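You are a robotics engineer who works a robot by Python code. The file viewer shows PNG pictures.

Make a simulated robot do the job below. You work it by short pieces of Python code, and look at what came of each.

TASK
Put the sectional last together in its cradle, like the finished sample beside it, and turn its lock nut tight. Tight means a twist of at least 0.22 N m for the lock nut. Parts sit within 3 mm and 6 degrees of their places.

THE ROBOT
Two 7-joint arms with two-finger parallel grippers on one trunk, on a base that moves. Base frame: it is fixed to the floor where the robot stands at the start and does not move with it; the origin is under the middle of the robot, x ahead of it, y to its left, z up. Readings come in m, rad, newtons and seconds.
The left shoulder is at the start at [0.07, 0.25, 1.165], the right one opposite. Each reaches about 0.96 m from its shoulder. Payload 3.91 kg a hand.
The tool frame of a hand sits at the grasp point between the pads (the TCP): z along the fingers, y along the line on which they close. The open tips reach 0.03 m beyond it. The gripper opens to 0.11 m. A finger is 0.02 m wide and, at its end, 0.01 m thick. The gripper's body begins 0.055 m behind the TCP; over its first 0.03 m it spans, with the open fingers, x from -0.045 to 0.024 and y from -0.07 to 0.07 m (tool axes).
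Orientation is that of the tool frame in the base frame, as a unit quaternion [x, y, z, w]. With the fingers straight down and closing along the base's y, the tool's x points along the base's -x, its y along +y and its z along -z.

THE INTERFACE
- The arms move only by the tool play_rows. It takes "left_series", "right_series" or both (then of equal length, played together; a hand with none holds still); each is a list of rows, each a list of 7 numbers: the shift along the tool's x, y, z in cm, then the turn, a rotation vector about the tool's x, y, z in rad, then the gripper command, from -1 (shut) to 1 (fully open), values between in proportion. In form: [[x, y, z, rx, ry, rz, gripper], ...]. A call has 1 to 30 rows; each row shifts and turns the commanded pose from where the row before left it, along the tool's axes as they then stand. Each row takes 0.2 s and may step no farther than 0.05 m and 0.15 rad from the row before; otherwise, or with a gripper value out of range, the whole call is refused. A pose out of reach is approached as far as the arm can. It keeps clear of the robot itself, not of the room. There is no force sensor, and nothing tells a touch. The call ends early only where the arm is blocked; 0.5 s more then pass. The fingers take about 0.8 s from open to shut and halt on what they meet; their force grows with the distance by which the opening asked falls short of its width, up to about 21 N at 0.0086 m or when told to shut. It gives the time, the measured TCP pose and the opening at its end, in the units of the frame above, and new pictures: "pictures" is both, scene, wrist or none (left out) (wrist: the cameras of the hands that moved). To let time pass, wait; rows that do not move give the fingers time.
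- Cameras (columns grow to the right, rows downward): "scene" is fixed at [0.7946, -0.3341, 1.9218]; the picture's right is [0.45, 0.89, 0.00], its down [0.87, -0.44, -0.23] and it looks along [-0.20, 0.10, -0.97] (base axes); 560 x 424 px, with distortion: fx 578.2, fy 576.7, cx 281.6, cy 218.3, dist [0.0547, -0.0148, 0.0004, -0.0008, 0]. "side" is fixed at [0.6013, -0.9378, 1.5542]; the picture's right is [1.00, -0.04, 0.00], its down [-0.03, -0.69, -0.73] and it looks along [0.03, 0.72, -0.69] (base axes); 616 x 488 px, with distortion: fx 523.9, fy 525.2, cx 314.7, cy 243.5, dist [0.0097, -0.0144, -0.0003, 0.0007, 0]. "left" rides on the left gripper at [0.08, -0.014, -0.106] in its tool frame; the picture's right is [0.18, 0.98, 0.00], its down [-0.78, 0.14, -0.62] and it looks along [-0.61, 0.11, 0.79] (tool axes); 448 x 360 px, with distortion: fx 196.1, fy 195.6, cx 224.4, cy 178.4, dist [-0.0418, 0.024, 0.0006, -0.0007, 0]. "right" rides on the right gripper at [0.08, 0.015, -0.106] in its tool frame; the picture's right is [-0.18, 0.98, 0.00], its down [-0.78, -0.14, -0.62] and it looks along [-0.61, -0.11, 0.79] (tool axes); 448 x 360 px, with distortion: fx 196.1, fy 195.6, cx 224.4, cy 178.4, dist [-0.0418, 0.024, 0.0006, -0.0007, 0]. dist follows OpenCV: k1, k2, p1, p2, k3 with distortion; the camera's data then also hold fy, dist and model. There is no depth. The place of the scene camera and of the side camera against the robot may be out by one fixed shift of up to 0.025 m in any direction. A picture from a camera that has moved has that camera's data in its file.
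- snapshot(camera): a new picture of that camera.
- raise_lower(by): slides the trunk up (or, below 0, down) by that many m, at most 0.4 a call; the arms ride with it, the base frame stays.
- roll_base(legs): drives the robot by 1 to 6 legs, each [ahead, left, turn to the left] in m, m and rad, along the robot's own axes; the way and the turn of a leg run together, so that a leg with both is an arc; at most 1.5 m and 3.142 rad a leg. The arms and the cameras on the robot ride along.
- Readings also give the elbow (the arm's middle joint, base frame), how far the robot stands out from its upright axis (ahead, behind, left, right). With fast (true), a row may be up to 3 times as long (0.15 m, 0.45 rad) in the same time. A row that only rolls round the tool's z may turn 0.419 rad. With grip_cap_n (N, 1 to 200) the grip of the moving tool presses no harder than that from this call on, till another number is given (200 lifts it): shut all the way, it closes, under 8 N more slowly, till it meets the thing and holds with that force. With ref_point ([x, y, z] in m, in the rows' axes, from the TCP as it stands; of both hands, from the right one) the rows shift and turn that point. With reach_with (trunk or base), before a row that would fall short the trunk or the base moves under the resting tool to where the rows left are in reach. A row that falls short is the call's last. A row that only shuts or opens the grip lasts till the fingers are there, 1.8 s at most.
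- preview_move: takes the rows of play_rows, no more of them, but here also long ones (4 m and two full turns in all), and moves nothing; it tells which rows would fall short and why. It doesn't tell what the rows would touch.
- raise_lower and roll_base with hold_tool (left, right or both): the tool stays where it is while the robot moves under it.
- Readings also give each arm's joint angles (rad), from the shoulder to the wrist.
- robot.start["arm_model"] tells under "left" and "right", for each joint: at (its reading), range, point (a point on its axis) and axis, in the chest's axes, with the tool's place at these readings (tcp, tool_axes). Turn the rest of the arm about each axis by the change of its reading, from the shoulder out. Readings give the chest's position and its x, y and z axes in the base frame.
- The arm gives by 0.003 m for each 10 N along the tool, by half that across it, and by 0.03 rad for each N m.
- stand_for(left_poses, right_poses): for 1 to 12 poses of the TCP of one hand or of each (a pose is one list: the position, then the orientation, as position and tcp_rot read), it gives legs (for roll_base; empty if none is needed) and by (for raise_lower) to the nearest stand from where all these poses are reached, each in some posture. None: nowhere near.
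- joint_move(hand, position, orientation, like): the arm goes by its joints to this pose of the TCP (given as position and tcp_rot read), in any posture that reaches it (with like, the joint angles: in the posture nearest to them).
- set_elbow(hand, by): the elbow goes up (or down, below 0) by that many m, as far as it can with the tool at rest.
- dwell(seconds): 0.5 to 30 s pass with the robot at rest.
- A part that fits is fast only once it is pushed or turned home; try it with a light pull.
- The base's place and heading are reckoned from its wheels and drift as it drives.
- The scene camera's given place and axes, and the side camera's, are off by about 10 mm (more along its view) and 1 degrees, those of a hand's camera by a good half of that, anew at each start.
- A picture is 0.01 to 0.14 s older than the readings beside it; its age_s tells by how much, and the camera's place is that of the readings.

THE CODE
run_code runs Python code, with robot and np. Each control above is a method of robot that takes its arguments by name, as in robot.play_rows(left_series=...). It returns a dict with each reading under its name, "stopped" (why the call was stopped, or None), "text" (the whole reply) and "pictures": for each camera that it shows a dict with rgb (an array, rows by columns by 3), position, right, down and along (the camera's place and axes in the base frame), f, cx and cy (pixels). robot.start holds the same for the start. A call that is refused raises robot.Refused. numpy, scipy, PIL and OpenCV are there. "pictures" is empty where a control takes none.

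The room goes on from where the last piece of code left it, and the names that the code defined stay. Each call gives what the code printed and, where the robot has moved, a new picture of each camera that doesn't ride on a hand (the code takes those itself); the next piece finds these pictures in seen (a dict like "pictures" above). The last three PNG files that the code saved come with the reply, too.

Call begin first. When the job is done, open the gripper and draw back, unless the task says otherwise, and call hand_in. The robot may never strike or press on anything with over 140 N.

Request:
begin()

```text
The code runs in /workdir/runs/start0.
clock: 0.0
left_position: [0.5427, 0.1588, 1.108]
left_tcp_rot: [0.0, 1.0, 0.0, 0.0]
left_opening: 0.1097
left_joint angles: [1.47, 0.616, -1.077, 1.85, 1.609, -2.011, 1.222]
left_elbow: [0.4062, 0.465, 1.1412]
right_position: [0.4292, -0.3221, 1.1402]
right_tcp_rot: [0.0, 1.0, 0.001, -0.001]
right_opening: 0.1098
right_joint angles: [-0.241, 2.253, 0.447, 2.159, 2.201, -1.318, 0.745]
right_elbow: [0.1492, -0.5538, 1.4107]
trunk travel left (down, up): [-0.6, 0.34]
robot x, y, heading: [0.0028, 0.0001, -0.001]
stands out: [0.594, 0.29, 0.548, 0.643]
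chest position: [0.0039, -0.0016, 1.1638]
chest axes: [[1.0, 0.0, -0.0033], [0.0, 1.0, 0.0005], [0.0033, -0.0005, 1.0]]
at 0 s; pictures: scene, side
```

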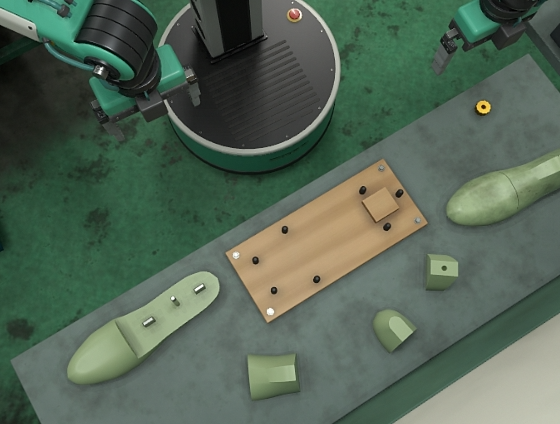

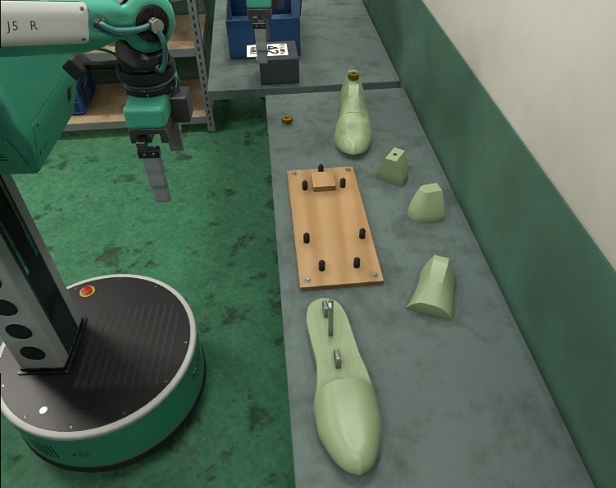

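```python
import numpy as np, cv2
from PIL import Image
print(robot.start.keys())
print(robot.start['arm_model'])
def save(p,name,s=2,box=None):
    im=Image.fromarray(p['rgb'] if isinstance(p,dict) else p)
    if box: im=im.crop(box)
    im=im.resize((int(im.width*s),int(im.height*s)),Image.LANCZOS); im.save(name)
P0=robot.start['pictures']
for k,v in P0.items(): print(k,{a:b for a,b in v.items() if a!='rgb'})
save(P0['scene'],'a.png',3)
save(P0['side'],'b.png',3,(250,50,520,488))
l=robot.snapshot(camera='left'); r=robot.snapshot(camera='right')
print(l.keys(), l['text'])
im=np.hstack([l['pictures']['left']['rgb'],r['pictures']['right']['rgb']]); save(im,'c.png',2)
```

```text
dict_keys(['stopped', 'text', 'clock', 'left_position', 'left_tcp_rot', 'left_opening', 'left_joint angles', 'left_elbow', 'right_position', 'right_tcp_rot', 'right_opening', 'right_joint angles', 'right_elbow', 'trunk travel left (down, up)', 'robot x, y, heading', 'stands out', 'chest position', 'chest axes', 'pictures', 'arm_model'])
{'left': {'at': [1.47027, 0.61662, -1.07669, 1.85075, 1.60989, -2.01132, 1.22173], 'range': [[-1.15192, 2.96706], [-0.40143, 2.56563], [-2.56563, 2.56563], [0.03491, 2.51327], [-2.86234, 2.86234], [-2.00713, 2.00713], [-3.00197, 3.00197]], 'point': [[0.0661, 0.175, 0.0005], [0.0661, 0.2506, 0.0004], [0.1635, 0.32, -0.0091], [0.4019, 0.4676, -0.0229], [0.4569, 0.3741, 0.0286], [0.5342, 0.1603, 0.1364], [0.5345, 0.1603, 0.0814]], 'axis': [[0.0, -1.0, 0.0005], [0.0971, 0.0005, 0.9953], [-0.8119, -0.5783, 0.0795], [0.1875, -0.3874, -0.9026], [-0.3069, 0.8498, -0.4285], [-0.9397, -0.342, -0.0052], [-0.0057, 0.0004, 1.0]], 'slides': [False, False, False, False, False, False, False], 'tcp': [0.5352, 0.1602, -0.0536], 'tool_axes': [[-1.0, 0.0, -0.0057], [0.0001, 1.0, -0.0004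], [0.0057, -0.0004, -1.0]]}, 'right': {'at': [-0.24033, 2.25374, 0.44663, 2.15845, 2.20034, -1.31842, 0.74526], 'range': [[-1.15192, 2.96706], [-0.40143, 2.56563], [-2.56563, 2.56563], [0.03491, 2.51327], [-2.86234, 2.86234], [-2.00713, 2.00713], [-3.00197, 3.00197]], 'point': [[0.0661, -0.1738, 0.0006], [0.0661, -0.2494, 0.0007], [0.0839, -0.3424, 0.0743], [0.1445, -0.5541, 0.2485], [0.242, -0.4862, 0.2309], [0.4213, -0.321, 0.1691], [0.4216, -0.321, 0.1141]], 'axis': [[0.0, -1.0, 0.0005], [-0.972, 0.0001, 0.2348], [0.1482, -0.7754, 0.6138], [-0.2555, 0.5696, 0.7812], [0.7129, 0.6568, -0.2457], [0.6783, -0.7348, 0.0039], [0.0057, 0.0, -1.0]], 'slides': [False, False, False, False, False, False, False], 'tcp': [0.4224, -0.321, -0.0209], 'tool_axes': [[-1.0, -0.0002, -0.0057], [-0.0002, 1.0, 0.0], [0.0057, 0.0, -1.0]]}}
scene {'position': array([ 0.7946, -0.3341,  1.9218]), 'right': array([0.4505, 0.8928, 0.    ]), 'down': array([ 0.8692, -0.4386, -0.2283]), 'along': array([-0.2038,  0.1028, -0.9736]), 'f': 578.2, 'cx': 281.6, 'cy': 218.3, 'fy': 576.7, 'dist': array([ 0.0547, -0.0148,  0.0004, -0.0008,  0.    ]), 'model': 'radial', 'age_s': 0.043}
right {'position': array([ 0.3498, -0.3071,  1.2469]), 'right': array([ 1.773e-01,  9.841e-01, -1.000e-04]), 'down': array([ 0.7775, -0.1401,  0.6131]), 'along': array([ 0.6034, -0.1088, -0.79  ]), 'f': 196.1, 'cx': 224.4, 'cy': 178.4, 'fy': 195.6, 'dist': array([-0.0418,  0.024 ,  0.0006, -0.0007,  0.    ]), 'model': 'radial', 'age_s': 0.02}
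left {'position': array([0.4628, 0.1445, 1.2137]), 'right': array([-1.783e-01,  9.840e-01, -8.000e-04]), 'down': array([0.7763, 0.1411, 0.6144]), 'along': array([ 0.6047,  0.1088, -0.789 ]), 'f': 196.1, 'cx': 224.4, 'cy': 178.4, 'fy': 195.6, 'dist': array([-0.0418,  0.024 ,  0.0006, -0.0007,  0.    ]), 'model': 'radial', 'age_s': 0.02}
side {'position': array([ 0.6013, -0.9378,  1.5542]), 'right': array([ 0.9993, -0.038 ,  0.    ]), 'down': array([-0.0261, -0.6881, -0.7251]), 'along': array([ 0.0275,  0.7246, -0.6886]), 'f': 523.9, 'cx': 314.7, 'cy': 243.5, 'fy': 525.2, 'dist': array([ 0.0097, -0.0144, -0.0003,  0.0007,  0.    ]), 'model': 'radial', 'age_s': 0.021}
dict_keys(['stopped', 'text', 'taken', 'pictures']) taken
at 0 s; pictures: a.png, b.png, c.png
```

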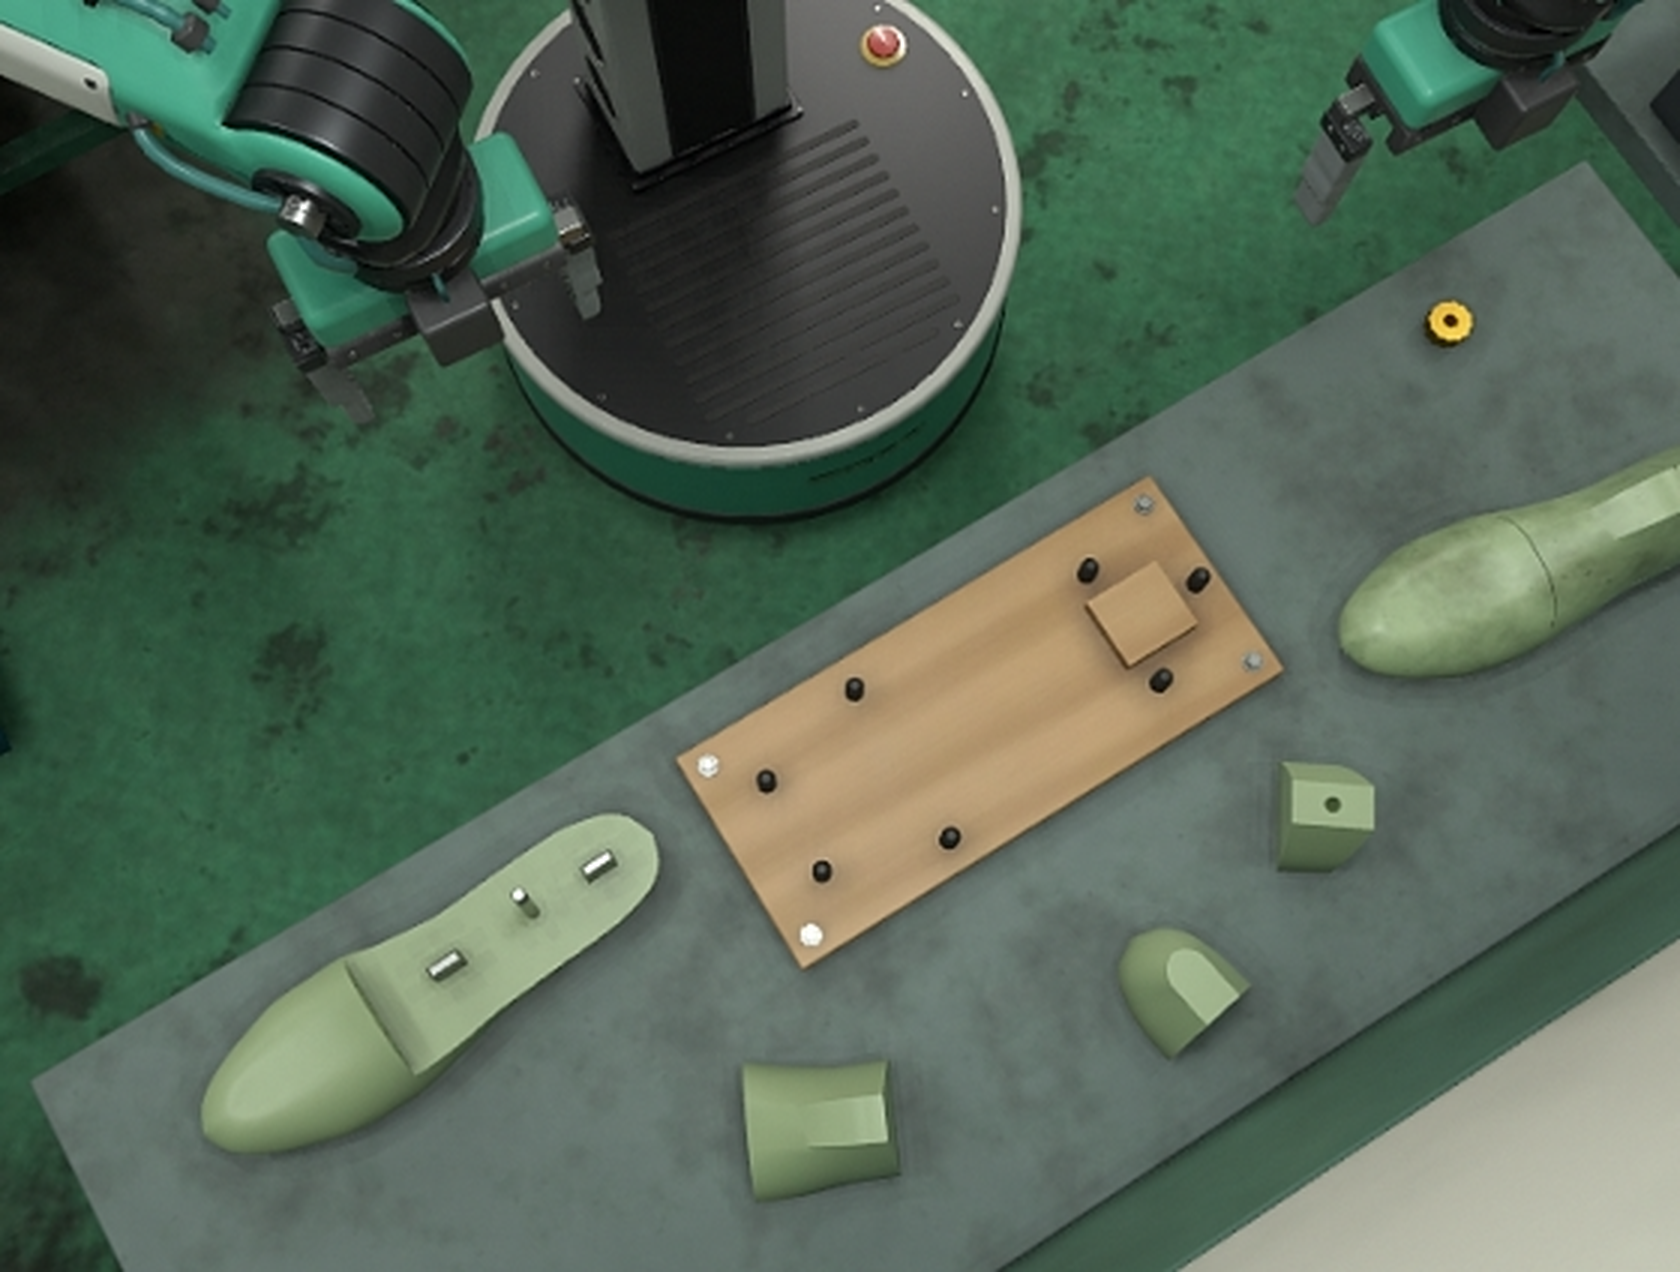

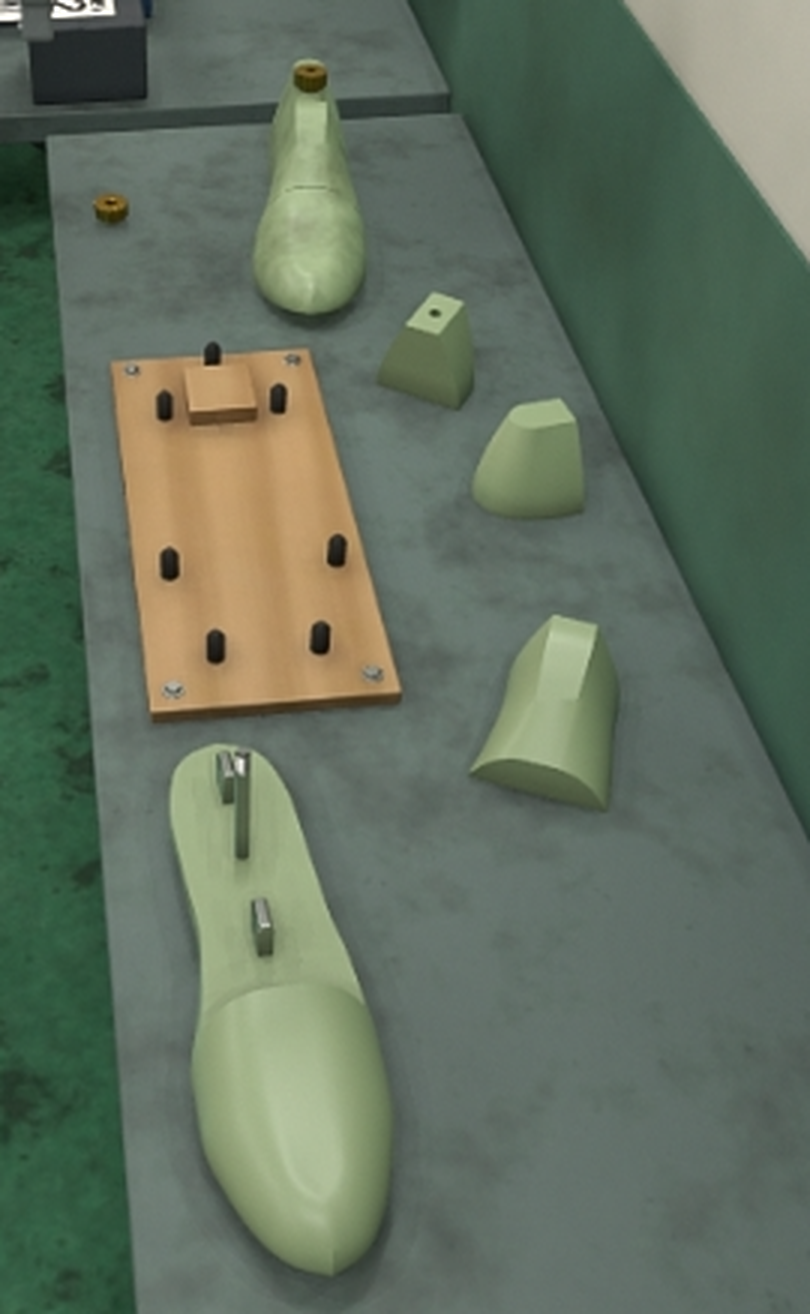

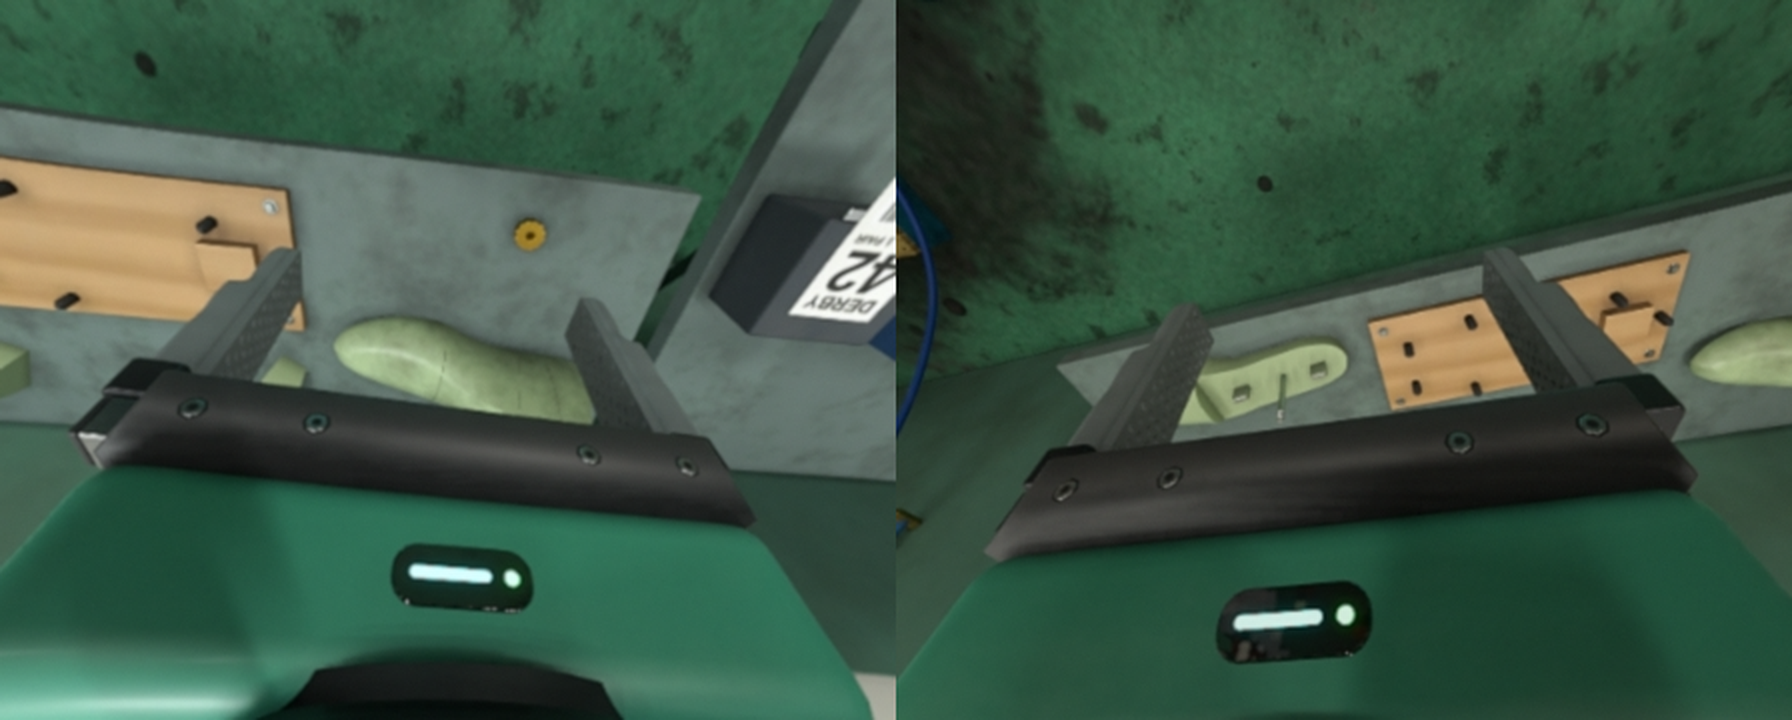

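```python
from scipy.spatial.transform import Rotation as Rot
from scipy.optimize import least_squares
np.set_printoptions(precision=4,suppress=True,linewidth=160)
def Kof(p): return np.array([[p['f'],0,p['cx']],[0,p['fy'],p['cy']],[0,0,1.]])
def Rof(p): return np.array([p['right'],p['down'],p['along']]).T
def ray(p,uv):
    n=cv2.undistortPoints(np.array([[uv]],float),Kof(p),np.array(p['dist'],float))[0,0]
    d=Rof(p)@np.array([n[0],n[1],1.]); return np.array(p['position']),d/np.linalg.norm(d)
def proj(p,X):
    X=np.atleast_2d(np.array(X,float)); Xc=(X-p['position'])@Rof(p)
    uv,_=cv2.projectPoints(Xc,np.zeros(3),np.zeros(3),Kof(p),np.array(p['dist'],float)); return uv[:,0]
def tri(obs):
    A=np.zeros((3,3));b=np.zeros(3);rs=[ray(p,uv) for p,uv in obs]
    for o,d in rs:
        M=np.eye(3)-np.outer(d,d);A+=M;b+=M@o
    X=np.linalg.solve(A,b)
    return X,[round(float(np.linalg.norm(np.cross(X-o,d))),4) for o,d in rs]
def onz(p,uv,z):
    o,d=ray(p,uv); return o+d*(z-o[2])/d[2]
sc=lambda u,v:((u+.5)/3-.5,(v+.5)/3-.5)
sd=lambda u,v:(250+(u+.5)/3-.5,50+(v+.5)/3-.5)
pts={'nut':((1450,320),(111,202)),'c1':((678,760),(151,711)),'c2':((805,968),(401,692)),'c3':((1283,668),(309,349)),'c4':((1150,477),(111,362)),
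'hole':((1332,804),(434,313)),'studtop':((518,895),(242,757)),'studbot':((530,912),(242,853)),'toe':((205,1135),(331,1270)),'tablecorner':((1586,162),(47,138)),
'peg1':((766,779),(215,635)),'peg2':((822,869),(320,626)),'peg3':((854,686),(169,552)),'peg4':((951,835),(337,539)),'peg5':((1089,567),(164,395)),'peg6':((1163,677),(278,387)),'peg7':((1200,576),(212,346))}
for k,(a,b) in pts.items(): print(k,*tri([(P0['scene'],sc(*a)),(P0['side'],sd(*b))]))
```

```text
nut [0.5668 0.21   0.8967] [0.0098, 0.0098]
c1 [ 0.5952 -0.3451  0.8931] [0.0039, 0.0039]
c2 [ 0.739  -0.3321  0.8884] [0.0035, 0.0035]
c3 [0.7126 0.0068 0.8894] [0.0077, 0.0077]
c4 [ 0.5691 -0.0057  0.8911] [0.0073, 0.0073]
hole [ 0.7962 -0.0241  0.9381] [0.0058, 0.0058]
studtop [ 0.6391 -0.4528  0.9786] [0.0031, 0.0031]
studbot [ 0.64   -0.459   0.9118] [0.0032, 0.0032]
toe [ 0.6671 -0.6687  0.9113] [0.0004, 0.0004]
tablecorner [0.5085 0.3537 0.8794] [0.0105, 0.0105]
peg1 [ 0.6326 -0.3039  0.9107] [0.0043, 0.0043]
peg2 [ 0.6942 -0.2981  0.9096] [0.0038, 0.0038]
peg3 [ 0.6071 -0.2325  0.9113] [0.0053, 0.0053]
peg4 [ 0.7112 -0.222   0.9084] [0.0047, 0.0047]
peg5 [ 0.6064 -0.0724  0.9101] [0.0067, 0.0067]
peg6 [ 0.6854 -0.0655  0.9091] [0.0061, 0.0061]
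peg7 [ 0.6416 -0.0153  0.9094] [0.0069, 0.0069]
at 0 s; pictures: none, as the robot has not moved
```

```python
save(P0['side'],'a.png',4,(190,0,420,170))
for nm,uv,z in [('t2 corner',(208,91),0.88),('t2 r',(399,82),0.88),('box bl',(261,83),0.88),('box br',(298,82),0.88),('wall',(407,92),0.88),('wall2',(596,486),0.88),('edge',(296,486),0.88)]:
    print(nm,onz(P0['side'],uv,z))
S=dict(robot.start)
HAND={}
def upd(r):
    for k,v in r.items():
        if k not in('pictures','text'): S[k]=v
    return r
def pose(h): return np.array(S[h+'_position'],float),Rot.from_quat(S[h+'_tcp_rot'])
CMD={h:pose(h) for h in('left','right')}
G={'left':1.0,'right':1.0}
def Rdown(yaw=0,tilt=0,roll=0):
    # yaw (deg) about base z; tilt about tool y; roll about tool x
    return Rot.from_euler('z',yaw,degrees=True)*Rot.from_quat([0,1,0,0])*Rot.from_euler('y',tilt,degrees=True)*Rot.from_euler('x',roll,degrees=True)
def mkrows(p0,R0,p1,R1,g,step=0.03,rstep=0.12,nmin=1):
    rv=(R0.inv()*R1).as_rotvec()
    n=int(max(nmin,np.ceil(np.linalg.norm(p1-p0)/step),np.ceil(np.linalg.norm(rv)/rstep)))
    rows=[];R=R0
    for i in range(n):
        d=R.inv().apply((p1-p0)/n)*100
        rows.append([*map(float,d),*map(float,rv/n),float(g)]); R=R*Rot.from_rotvec(rv/n)
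    return rows
def status(h):
    p,R=pose(h);pc,Rc=CMD[h]
    print(h,'p',p,'err mm',np.round((p-pc)*1000,1),'rot err deg',np.round(np.degrees((R*Rc.inv()).as_rotvec()),2),'open',S[h+'_opening'],'q',S[h+'_joint angles'],'t',S['clock'])
print(robot.preview_move(right_series=mkrows(*CMD['right'],np.array([0.7,-0.3,1.1]),Rdown(0),1)))
```

```text
t2 corner [0.364  0.3759 0.88  ]
t2 r [0.8849 0.4075 0.88  ]
box bl [0.5047 0.4165 0.88  ]
box br [0.6065 0.4185 0.88  ]
wall [0.8975 0.3497 0.88  ]
wall2 [ 0.9643 -0.6828  0.88  ]
edge [ 0.5879 -0.6686  0.88  ]
{'stopped': None, 'text': 'every row is in reach', 'every row is in reach': '', 'pictures': {}}
at 0 s; pictures: scene, side, a.png
```

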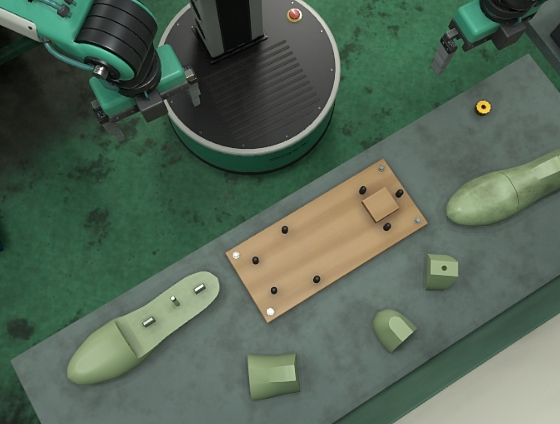

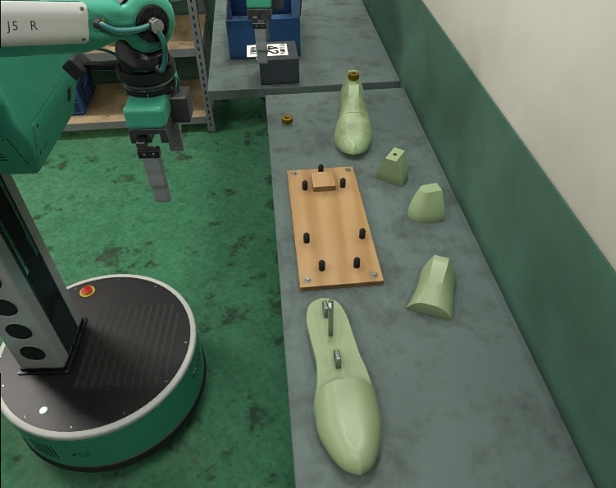

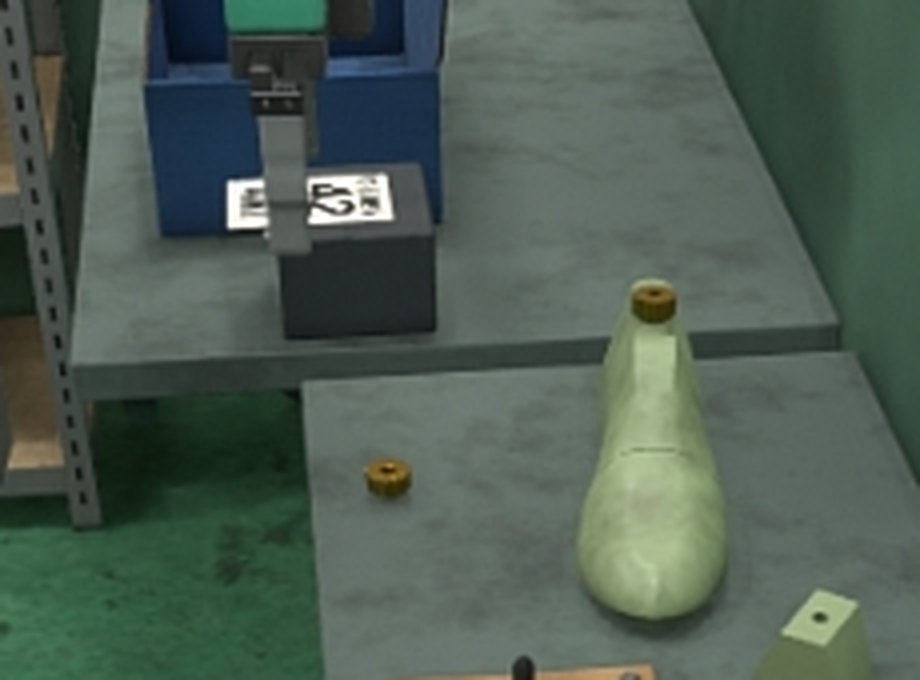

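```python
r=upd(robot.raise_lower(by=0.10)); print(r['text'])
r=upd(robot.roll_base(legs=[[0.13,-0.05,0]])); print(r['text'])
CMD={h:pose(h) for h in('left','right')}
```

```text
clock: 1.8
left_position: [0.5432, 0.1594, 1.2064]
left_tcp_rot: [0.0, 1.0, 0.0, -0.001]
left_opening: 0.1097
left_joint angles: [1.475, 0.616, -1.079, 1.848, 1.614, -2.012, 1.222]
left_elbow: [0.4077, 0.4652, 1.2395]
right_position: [0.4301, -0.3228, 1.2408]
right_tcp_rot: [0.0, 1.0, 0.001, -0.002]
right_opening: 0.1098
right_joint angles: [-0.237, 2.257, 0.447, 2.155, 2.206, -1.319, 0.742]
right_elbow: [0.1476, -0.5509, 1.5135]
trunk travel left (down, up): [-0.7, 0.24]
robot x, y, heading: [0.0028, 0.0001, -0.001]
stands out: [0.595, 0.29, 0.548, 0.642]
chest position: [0.005, -0.0008, 1.2623]
chest axes: [[1.0, 0.0, -0.0037], [0.0, 1.0, 0.0005], [0.0037, -0.0005, 1.0]]
clock: 3.8
left_position: [0.6725, 0.108, 1.2076]
left_tcp_rot: [0.0, 1.0, 0.0, 0.0]
left_opening: 0.1097
left_joint angles: [1.475, 0.616, -1.079, 1.85, 1.614, -2.012, 1.223]
left_elbow: [0.5345, 0.4146, 1.2393]
right_position: [0.5599, -0.3747, 1.2413]
right_tcp_rot: [0.0, 1.0, 0.001, -0.001]
right_opening: 0.1098
right_joint angles: [-0.234, 2.255, 0.445, 2.157, 2.206, -1.321, 0.742]
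right_elbow: [0.2776, -0.6028, 1.5107]
trunk travel left (down, up): [-0.698, 0.242]
robot x, y, heading: [0.1323, -0.0487, -0.002]
stands out: [0.593, 0.29, 0.548, 0.643]
chest position: [0.1345, -0.0514, 1.2633]
chest axes: [[1.0, -0.0003, -0.003], [0.0003, 1.0, 0.0005], [0.003, -0.0005, 1.0]]
at 4 s; pictures: scene, side
```

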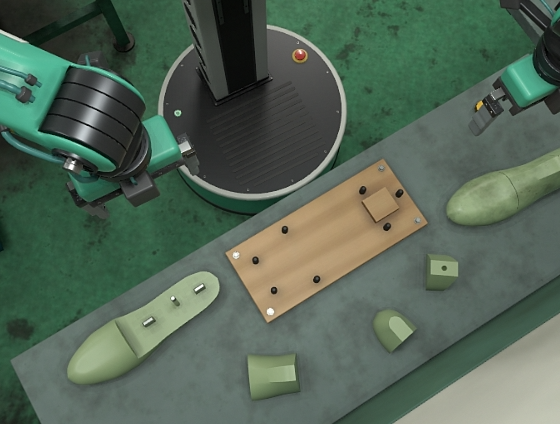

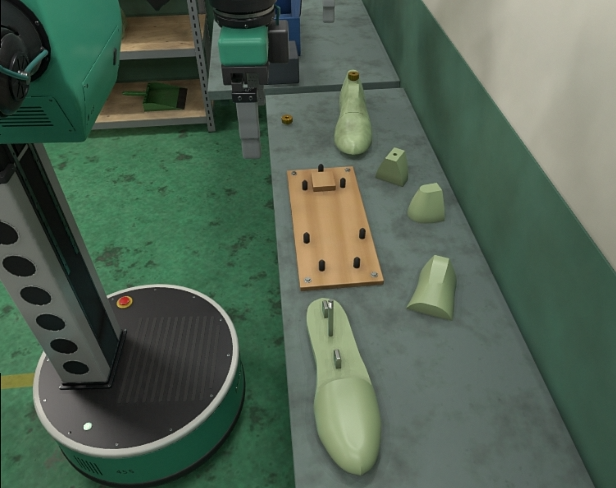

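```python
SHOTS=[]
def play(h,rows,**kw):
    r=None
    for i in range(0,len(rows),30):
        r=upd(robot.play_rows(**{h+'_series':rows[i:i+30]},**kw))
        if r['stopped']: print('STOPPED',r['stopped']); break
    return r
def go(h,p=None,R=None,g=None,step=0.03,rstep=0.12,nmin=1,hold=0,check=True,quiet=False,**kw):
    p0,R0=CMD[h]; p=p0 if p is None else np.array(p,float); R=R0 if R is None else R
    if g is not None: G[h]=g
    rows=mkrows(p0,R0,p,R,G[h],step,rstep,nmin)+[[0,0,0,0,0,0,float(G[h])]]*hold
    if check and len(rows)<=30 and (np.linalg.norm(p-p0)>0.02 or (R0.inv()*R).magnitude()>0.1):
        t=robot.preview_move(**{h+'_series':rows})['text']
        if 'every row is in reach' not in t: print('PREVIEW:',t); raise RuntimeError('not in reach')
    r=play(h,rows,**kw)
    CMD[h]=(p,R)
    if r['stopped']:
        status(h); CMD[h]=pose(h); raise RuntimeError('stopped: '+str(r['stopped']))
    if not quiet: status(h)
    return r
def shot(h):
    p=dict(robot.snapshot(camera=h)['pictures'][h])
    if h in('left','right'): p['tcp']=pose(h); p['hand']=h; p['open']=S[h+'_opening']
    SHOTS.append(p); p['id']=len(SHOTS)-1; return p
def sheet(ps,name,s=2,cols=2,box=(0,0,448,240)):
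    ims=[]
    for p in ps:
        im=cv2.resize(p['rgb'][box[1]:box[3],box[0]:box[2]],None,fx=s,fy=s,interpolation=cv2.INTER_CUBIC)
        cv2.putText(im,str(p.get('id','')),(5,20),0,0.7,(255,255,0),2); ims.append(im)
    while len(ims)%cols: ims.append(ims[0]*0)
    Image.fromarray(np.vstack([np.hstack(ims[i:i+cols]) for i in range(0,len(ims),cols)])).save(name)
go('right',[0.66,-0.2,1.08],Rdown(0)); a=shot('right')
go('right',[0.66,-0.47,1.05],Rdown(0)); b=shot('right')
sheet([a,b],'a.png',3,1)
```

```text
right p [ 0.6603 -0.1969  1.079 ] err mm [ 0.3  3.1 -1. ] rot err deg [0.   0.11 0.  ] open 0.1098 q [-1.093, 2.557, 0.998, 1.943, 1.855, -1.169, 1.185] t 6.2
right p [ 0.658  -0.4706  1.0494] err mm [-2.  -0.6 -0.6] rot err deg [0.34 0.11 0.  ] open 0.1098 q [-0.84, 2.077, 0.567, 1.885, 1.805, -1.157, 0.599] t 8.7
at 9 s; pictures: scene, side, a.png
```

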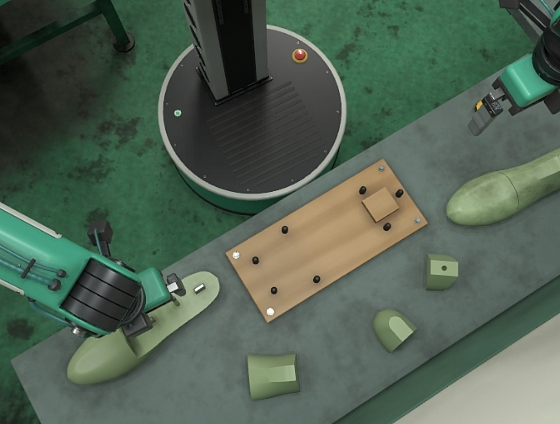

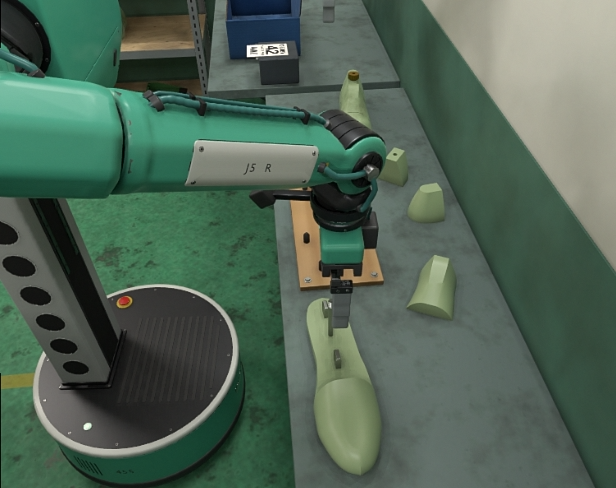

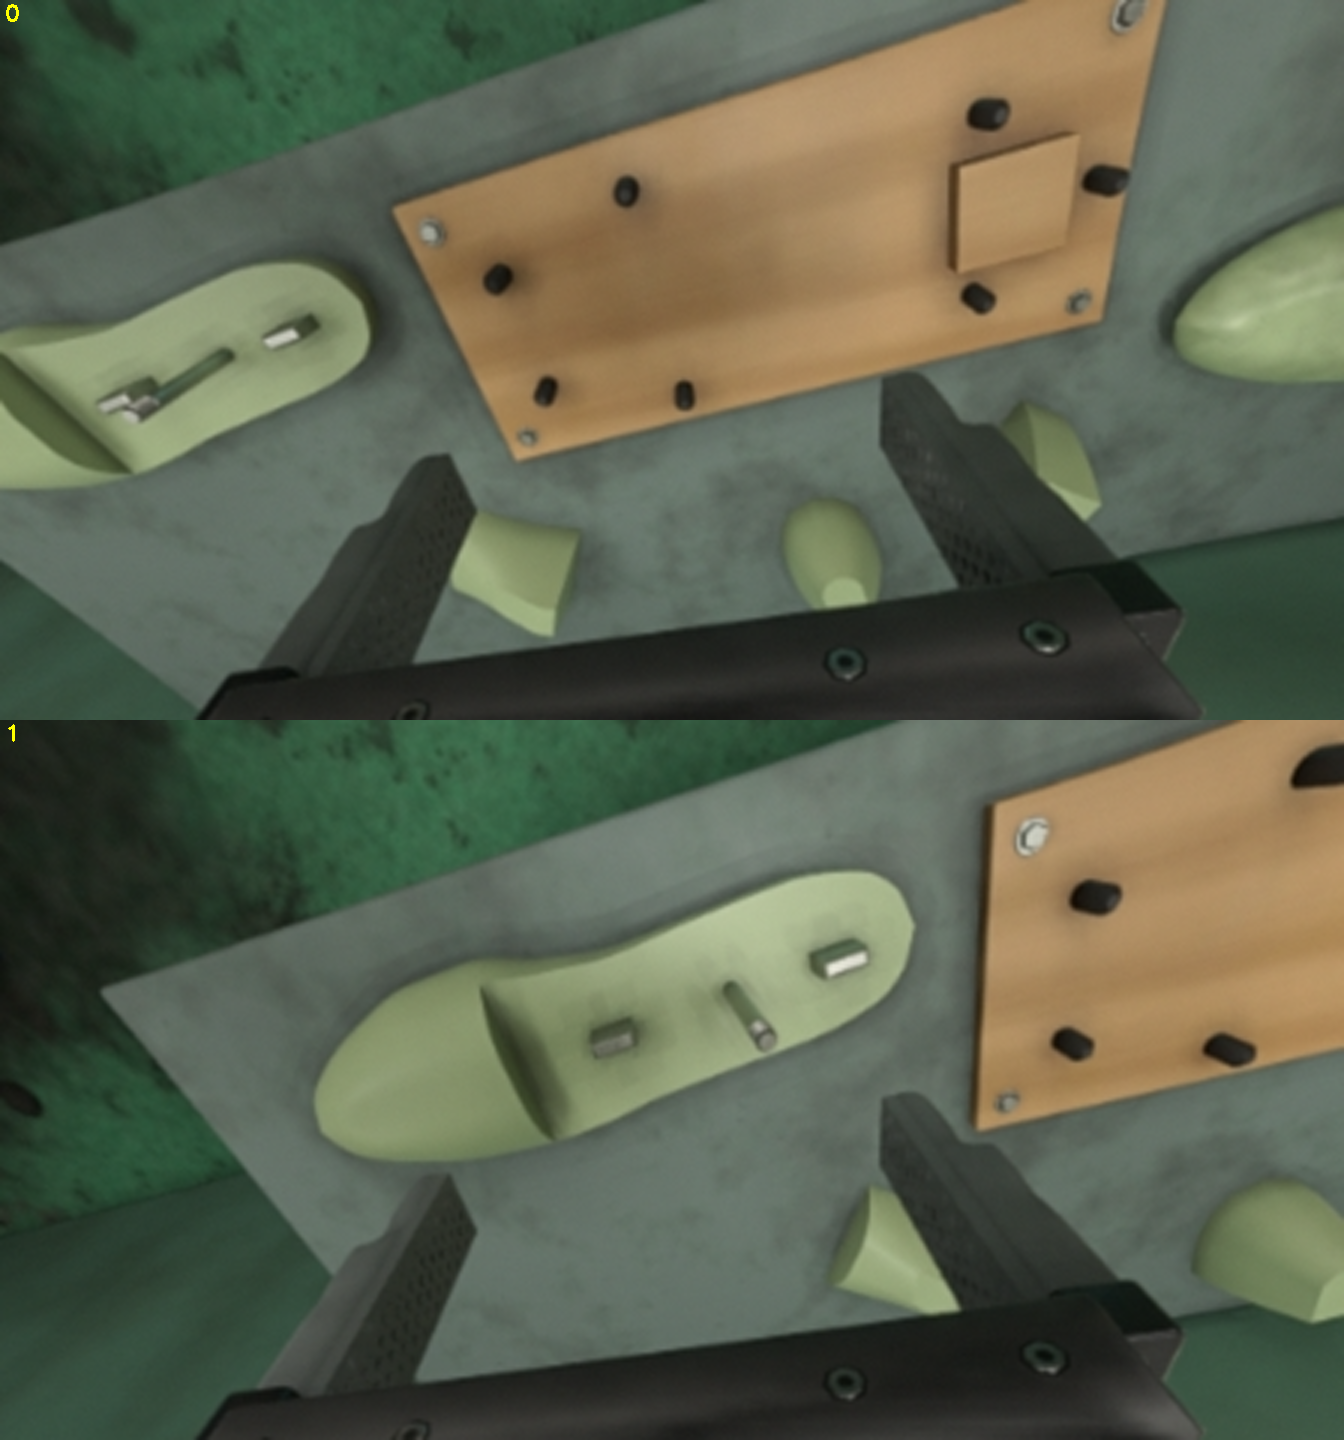

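```python
for i in range(2):
    upd(robot.dwell(seconds=1.0)); status('right'); print(S['chest position'],S['robot x, y, heading'])
for i in range(3):
    go('right',nmin=2); print(S['chest position'])
p=CMD['right'][0].copy()
for i in range(3):
    go('right',p+[0,0,0.02],hold=2); go('right',p,hold=2); print(S['chest position'],S['robot x, y, heading'])
```

```text
right p [ 0.6597 -0.4691  1.0489] err mm [-0.3  0.9 -1.1] rot err deg [0.11 0.11 0.  ] open 0.1098 q [-0.838, 2.079, 0.567, 1.883, 1.805, -1.159, 0.6] t 9.7
[0.134, -0.0516, 1.2611] [0.1322, -0.0486, -0.002]
right p [ 0.6597 -0.469   1.0489] err mm [-0.3  1.  -1.1] rot err deg [0.11 0.11 0.  ] open 0.1098 q [-0.838, 2.079, 0.567, 1.883, 1.805, -1.159, 0.6] t 10.7
[0.134, -0.0516, 1.2611] [0.1322, -0.0486, -0.002]
right p [ 0.6594 -0.4682  1.0503] err mm [-0.6  1.8  0.3] rot err deg [0.11 0.11 0.  ] open 0.1098 q [-0.836, 2.079, 0.567, 1.888, 1.805, -1.161, 0.604] t 11.8
[0.134, -0.0515, 1.2611]
right p [ 0.6595 -0.4683  1.0503] err mm [-0.5  1.7  0.3] rot err deg [0.11 0.11 0.  ] open 0.1098 q [-0.836, 2.079, 0.567, 1.888, 1.805, -1.161, 0.604] t 12.3
[0.134, -0.0516, 1.2611]
right p [ 0.6594 -0.4683  1.0503] err mm [-0.6  1.7  0.3] rot err deg [0.11 0.11 0.  ] open 0.1098 q [-0.836, 2.079, 0.567, 1.888, 1.805, -1.161, 0.604] t 12.8
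[0.134, -0.0516, 1.2611]
right p [ 0.659  -0.4688  1.0702] err mm [-1.   1.2  0.2] rot err deg [0.11 0.11 0.  ] open 0.1098 q [-0.794, 2.075, 0.574, 1.888, 1.829, -1.201, 0.595] t 13.9
right p [ 0.658  -0.467   1.0509] err mm [-2.   3.   0.9] rot err deg [0.11 0.11 0.  ] open 0.1098 q [-0.833, 2.082, 0.562, 1.89, 1.806, -1.155, 0.606] t 14.7
[0.1337, -0.0515, 1.2611] [0.1322, -0.0486, -0.002]
right p [ 0.6601 -0.4672  1.07  ] err mm [0.1 2.8 0. ] rot err deg [0.11 0.23 0.  ] open 0.1098 q [-0.794, 2.08, 0.569, 1.888, 1.833, -1.196, 0.595] t 15.5
right p [ 0.6588 -0.4659  1.0502] err mm [-1.2  4.1  0.2] rot err deg [0.11 0.11 0.  ] open 0.1098 q [-0.831, 2.086, 0.557, 1.89, 1.81, -1.152, 0.606] t 16.3
[0.1337, -0.0515, 1.2611] [0.1322, -0.0486, -0.002]
right p [ 0.6591 -0.4671  1.0694] err mm [-0.9  2.9 -0.6] rot err deg [0.11 0.11 0.  ] open 0.1098 q [-0.789, 2.079, 0.56, 1.894, 1.831, -1.192, 0.595] t 17.1
right p [ 0.6577 -0.4674  1.0508] err mm [-2.3  2.6  0.8] rot err deg [0.11 0.11 0.  ] open 0.1098 q [-0.824, 2.084, 0.55, 1.892, 1.81, -1.15, 0.604] t 17.9
[0.1337, -0.0515, 1.2611] [0.1322, -0.0486, -0.002]
at 18 s; pictures: scene, side
```

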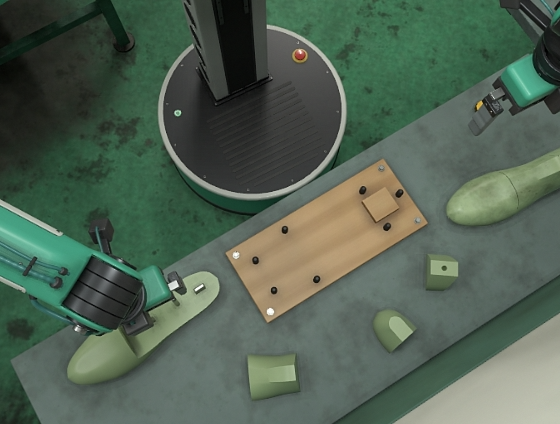

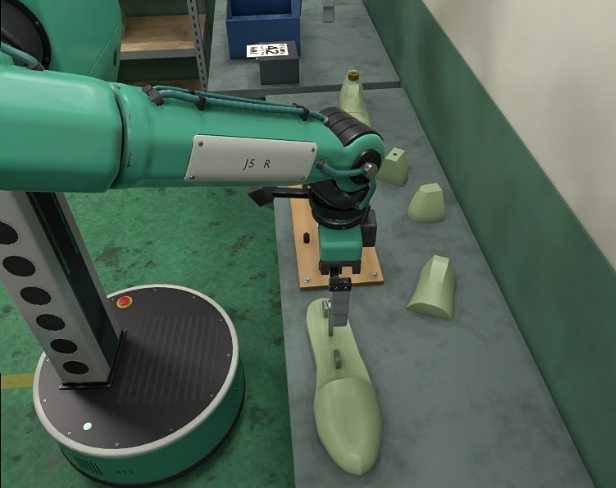

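```python
T=[]
for i in range(6):
    d=[[0,0,0.02],[0.02,0,0],[0,0.02,0],[-0.02,0,0],[0,-0.02,0],[0,0,0.02]][i]
    go('right',p+d,quiet=True); go('right',p,hold=3,quiet=True); T.append(shot('right'))
g0=cv2.cvtColor(T[0]['rgb'],cv2.COLOR_RGB2GRAY).astype(np.float32)[45:150,100:380]
for t in T:
    g=cv2.cvtColor(t['rgb'],cv2.COLOR_RGB2GRAY).astype(np.float32)[45:150,100:380]
    W=np.eye(2,3,dtype=np.float32)
    cc,W=cv2.findTransformECC(g0,g,W,cv2.MOTION_TRANSLATION,(3,100,1e-6),None,3)
    X=[0.64,-0.42,0.9]
    print(np.round((t['tcp'][0]-p)*1000,1),t['tcp'][1].as_quat(),'img shift',W[:,2],'pred',(proj(t,X)-proj(T[0],X))[0], t['position']-t['tcp'][0],t['along'])
```

```text
[-1.8  1.8  1.4] [ 0.     1.     0.001 -0.001] img shift [-0.  0.] pred [0. 0.] [-0.0793  0.016   0.1073] [ 0.6039 -0.1084 -0.7897]
[-2.9  3.2 -0.3] [ 0.     1.     0.001 -0.001] img shift [-0.3154  0.3948] pred [-0.3228 -0.0214] [-0.0774  0.0152  0.1076] [ 0.6029 -0.1082 -0.7904]
[-2.5  3.2  0.4] [ 0.     1.     0.001 -0.001] img shift [-0.5971  0.3869] pred [-0.0303  1.432 ] [-0.0801  0.0151  0.1079] [ 0.604  -0.1088 -0.7894]
[-2.3  2.4  2.1] [ 0.     1.     0.001 -0.001] img shift [ 0.0582 -0.3234] pred [1.8216 0.282 ] [-0.0794  0.0137  0.1062] [ 0.6042 -0.109  -0.7893]
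[-2.3  2.2 -0.6] [ 0.     1.     0.001 -0.001] img shift [0.0872 0.0385] pred [0.842  0.2427] [-0.0787  0.0148  0.1073] [ 0.6039 -0.1079 -0.7897]
[-0.6  2.1  1. ] [ 0.     1.     0.001 -0.001] img shift [-0.3622 -0.1575] pred [-0.4491  0.4106] [-0.0809  0.0161  0.1074] [ 0.6049 -0.1063 -0.7892]
at 28 s; pictures: scene, side
```

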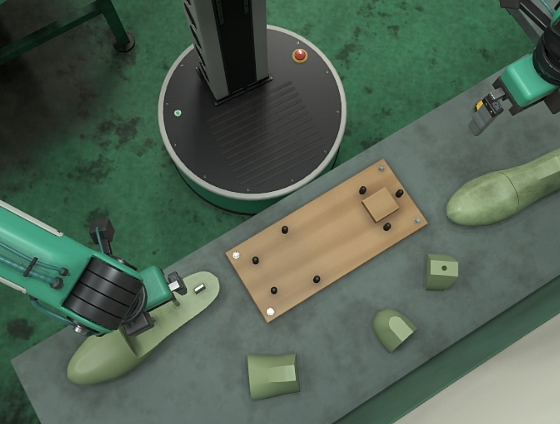

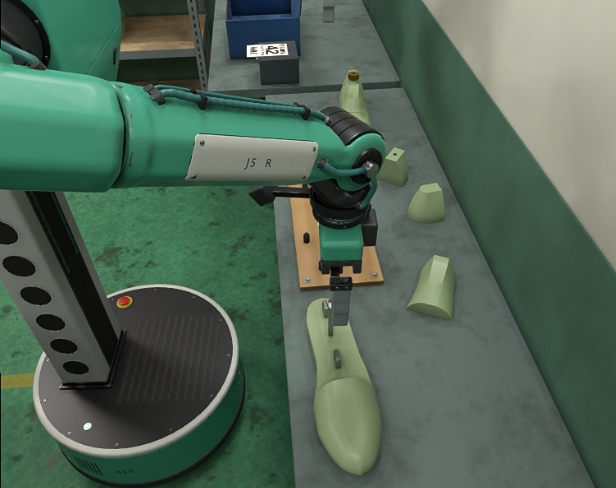

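```python
off=np.mean([t['tcp'][0]-p for t in T],0); CMD['right']=(p+off,CMD['right'][1]); print(off)
def shot(h):
    p=dict(robot.snapshot(camera=h)['pictures'][h])
    if h in('left','right'): p['tcp']=pose(h); p['hand']=h; p['open']=S[h+'_opening']; p['cmd']=CMD[h]; p['q']=S[h+'_joint angles']
    SHOTS.append(p); p['id']=len(SHOTS)-1; return p
def look(h,p,R,**kw):
    go(h,p,R,hold=3,**kw); return shot(h)
A=[]
A.append(look('right',[0.67,-0.50,1.04],Rdown(0)))
A.append(look('right',[0.65,-0.49,1.04],Rdown(45)))
A.append(look('right',[0.65,-0.50,1.04],Rdown(90)))
A.append(look('right',[0.65,-0.36,1.04],Rdown(90)))
A.append(look('right',[0.65,-0.22,1.02],Rdown(90)))
A.append(look('right',[0.66,-0.12,1.02],Rdown(60)))
sheet(A,'a.png',2,2)
```

```text
[-0.0021  0.0025  0.0007]
right p [ 0.6714 -0.4994  1.0415] err mm [1.4 0.6 1.5] rot err deg [0.11 0.11 0.  ] open 0.1098 q [-0.864, 2.058, 0.562, 1.806, 1.808, -1.157, 0.511] t 28.8
right p [ 0.6516 -0.4889  1.0405] err mm [1.6 1.1 0.5] rot err deg [ 0.15 -0.06 -0.18] open 0.1098 q [-0.85, 2.009, 0.576, 1.883, 1.759, -1.182, -0.218] t 30.9
right p [ 0.6522 -0.5007  1.0383] err mm [ 2.2 -0.7 -1.7] rot err deg [ 0.24 -0.08  0.  ] open 0.1098 q [-0.867, 1.979, 0.604, 1.868, 1.744, -1.206, -1.028] t 33.0
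right p [ 0.651  -0.3593  1.0401] err mm [1.  0.7 0.1] rot err deg [ 0.16 -0.16 -0.16] open 0.1098 q [-0.932, 2.272, 0.651, 2.0, 1.801, -1.056, -0.686] t 34.7
right p [ 0.6516 -0.2184  1.0209] err mm [1.6 1.6 0.9] rot err deg [ 0.08 -0.08  0.  ] open 0.1098 q [-1.112, 2.555, 0.852, 1.979, 1.777, -1.021, -0.374] t 37.2
PREVIEW: right hand would fall short: row 1, 2, 3, 4, 5 (row 1: joint 1, 2 at its end (1 is at the shoulder); short by 0.01 m and 0.052 rad; another posture of the arm reaches the last pose; with reach_with the robot looks for a place from which the rows are in reach)
Traceback (most recent call last):
  File "code8", line 15, in <module>
    A.append(look('right',[0.66,-0.12,1.02],Rdown(60)))
             ~~~~^^^^^^^^^^^^^^^^^^^^^^^^^^^^^^^^^^^^^
  File "code8", line 8, in look
    go(h,p,R,hold=3,**kw); return shot(h)
    ~~^^^^^^^^^^^^^^^^^^^
  File "code5", line 15, in go
    if 'every row is in reach' not in t: print('PREVIEW:',t); raise RuntimeError('not in reach')
                                                              ^^^^^^^^^^^^^^^^^^^^^^^^^^^^^^^^^^
RuntimeError: not in reach
at 37 s; pictures: scene, side
```

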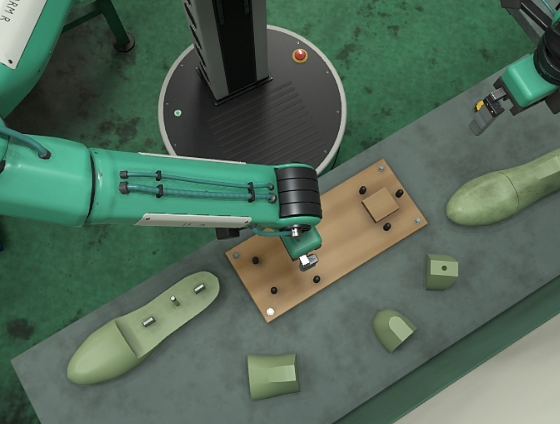

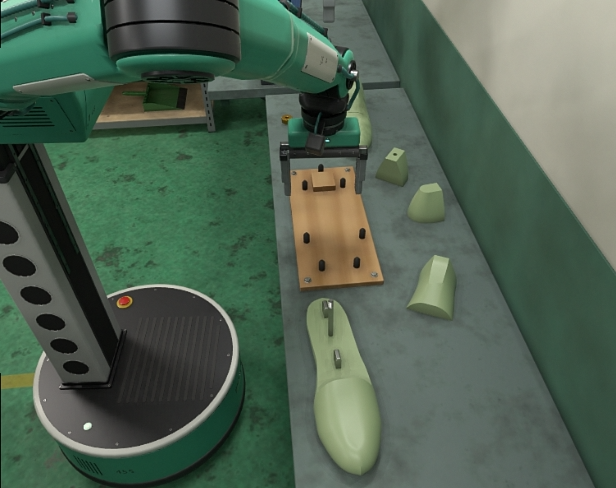

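```python
sheet(A,'a.png',2,2)
AM=robot.start['arm_model']
def fk(h,q,full=False):
    m=AM[h];R=np.eye(3);t=np.zeros(3);pts=[]
    for i in range(7):
        a=np.array(m['axis'][i]);a=a/np.linalg.norm(a);c=np.array(m['point'][i])
        pts.append(R@c+t)
        Ri=Rot.from_rotvec(a*(q[i]-m['at'][i])).as_matrix()
        t=R@(c-Ri@c)+t;R=R@Ri
    C=np.array(S['chest axes']).T;cp=np.array(S['chest position'])
    P=C@(R@np.array(m['tcp'])+t)+cp;RR=Rot.from_matrix(C@R@np.array(m['tool_axes']).T)
    if full: return P,RR,np.array([C@x+cp for x in pts])
    return P,RR
print(fk('right',S['right_joint angles'],True),pose('right')[0])
def ik(h,P,R,q0,w=0.0):
    rg=np.array(AM[h]['range']);q0=np.clip(q0,rg[:,0]+1e-3,rg[:,1]-1e-3)
    def f(q):
        p,r=fk(h,q);return np.r_[(p-P)*10,(r*R.inv()).as_rotvec()*3,0.003*(q-q0)]
    s=least_squares(f,q0,bounds=(rg[:,0],rg[:,1]),max_nfev=60)
    return s.x,np.linalg.norm(s.fun[:6]),np.min(np.minimum(s.x-rg[:,0],rg[:,1]-s.x))
rng=np.random.default_rng(0);rg=np.array(AM['right']['range'])
sol=[]
for i in range(50):
    q,e,m=ik('right',np.array([0.65,-0.15,1.02]),Rdown(90),rng.uniform(rg[:,0],rg[:,1]))
    if e<0.005: sol.append((m,q,fk('right',q,True)[2][3]))
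for m,q,e in sorted(sol,key=lambda s:-s[0]): print(round(m,2),np.round(q,2),np.round(e,2))
```

```text
(array([ 0.65  , -0.2203,  1.0222]), Rotation.from_matrix(array([[-0.001 , -1.    ,  0.0028],
                            [-1.    ,  0.001 ,  0.0025],
                            [-0.0025, -0.0028, -1.    ]])), array([[ 0.2024, -0.2251,  1.2616],
       [ 0.2024, -0.3007,  1.2617],
       [ 0.292 , -0.3671,  1.3059],
       [ 0.5144, -0.5096,  1.4009],
       [ 0.5706, -0.4207,  1.3429],
       [ 0.6495, -0.2208,  1.2122],
       [ 0.6496, -0.2207,  1.1572]])) [ 0.6516 -0.2184  1.0209]
0.34 [ 1.99  0.42 -2.23  1.92  1.81 -1.02 -0.27] [ 0.55 -0.45  1.4 ]
0.2 [ 1.16  0.54 -1.21  1.92  1.28 -1.81 -0.29] [ 0.53 -0.49  1.13]
0.17 [ 1.14  0.53 -1.18  1.92  1.26 -1.83 -0.3 ] [ 0.53 -0.49  1.12]
0.09 [ 1.52  0.58 -1.64  1.92 -1.65  1.49  2.91] [ 0.55 -0.5   1.24]
0.02 [ 2.22  0.19 -2.55  1.92 -0.99  0.7   2.69] [ 0.53 -0.36  1.49]
0.0 [ 0.96  0.45 -0.97  1.92  1.12 -2.01 -0.37] [ 0.51 -0.46  1.06]
0.0 [ 0.96  0.45 -0.97  1.92 -2.02  2.01  2.77] [ 0.51 -0.46  1.06]
0.0 [ 2.23  0.17 -2.57  1.92 -0.97  0.68  2.67] [ 0.53 -0.36  1.49]
0.0 [ 0.96  0.45 -0.97  1.92 -2.02  2.01  2.77] [ 0.51 -0.46  1.06]
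0.0 [ 0.96  0.45 -0.97  1.92 -2.02  2.01  2.77] [ 0.51 -0.46  1.06]
0.0 [ 2.23  0.17 -2.57  1.92 -0.97  0.68  2.67] [ 0.53 -0.36  1.49]
0.0 [ 0.96  0.45 -0.97  1.92  1.12 -2.01 -0.37] [ 0.51 -0.46  1.06]
at 37 s; pictures: a.png
```

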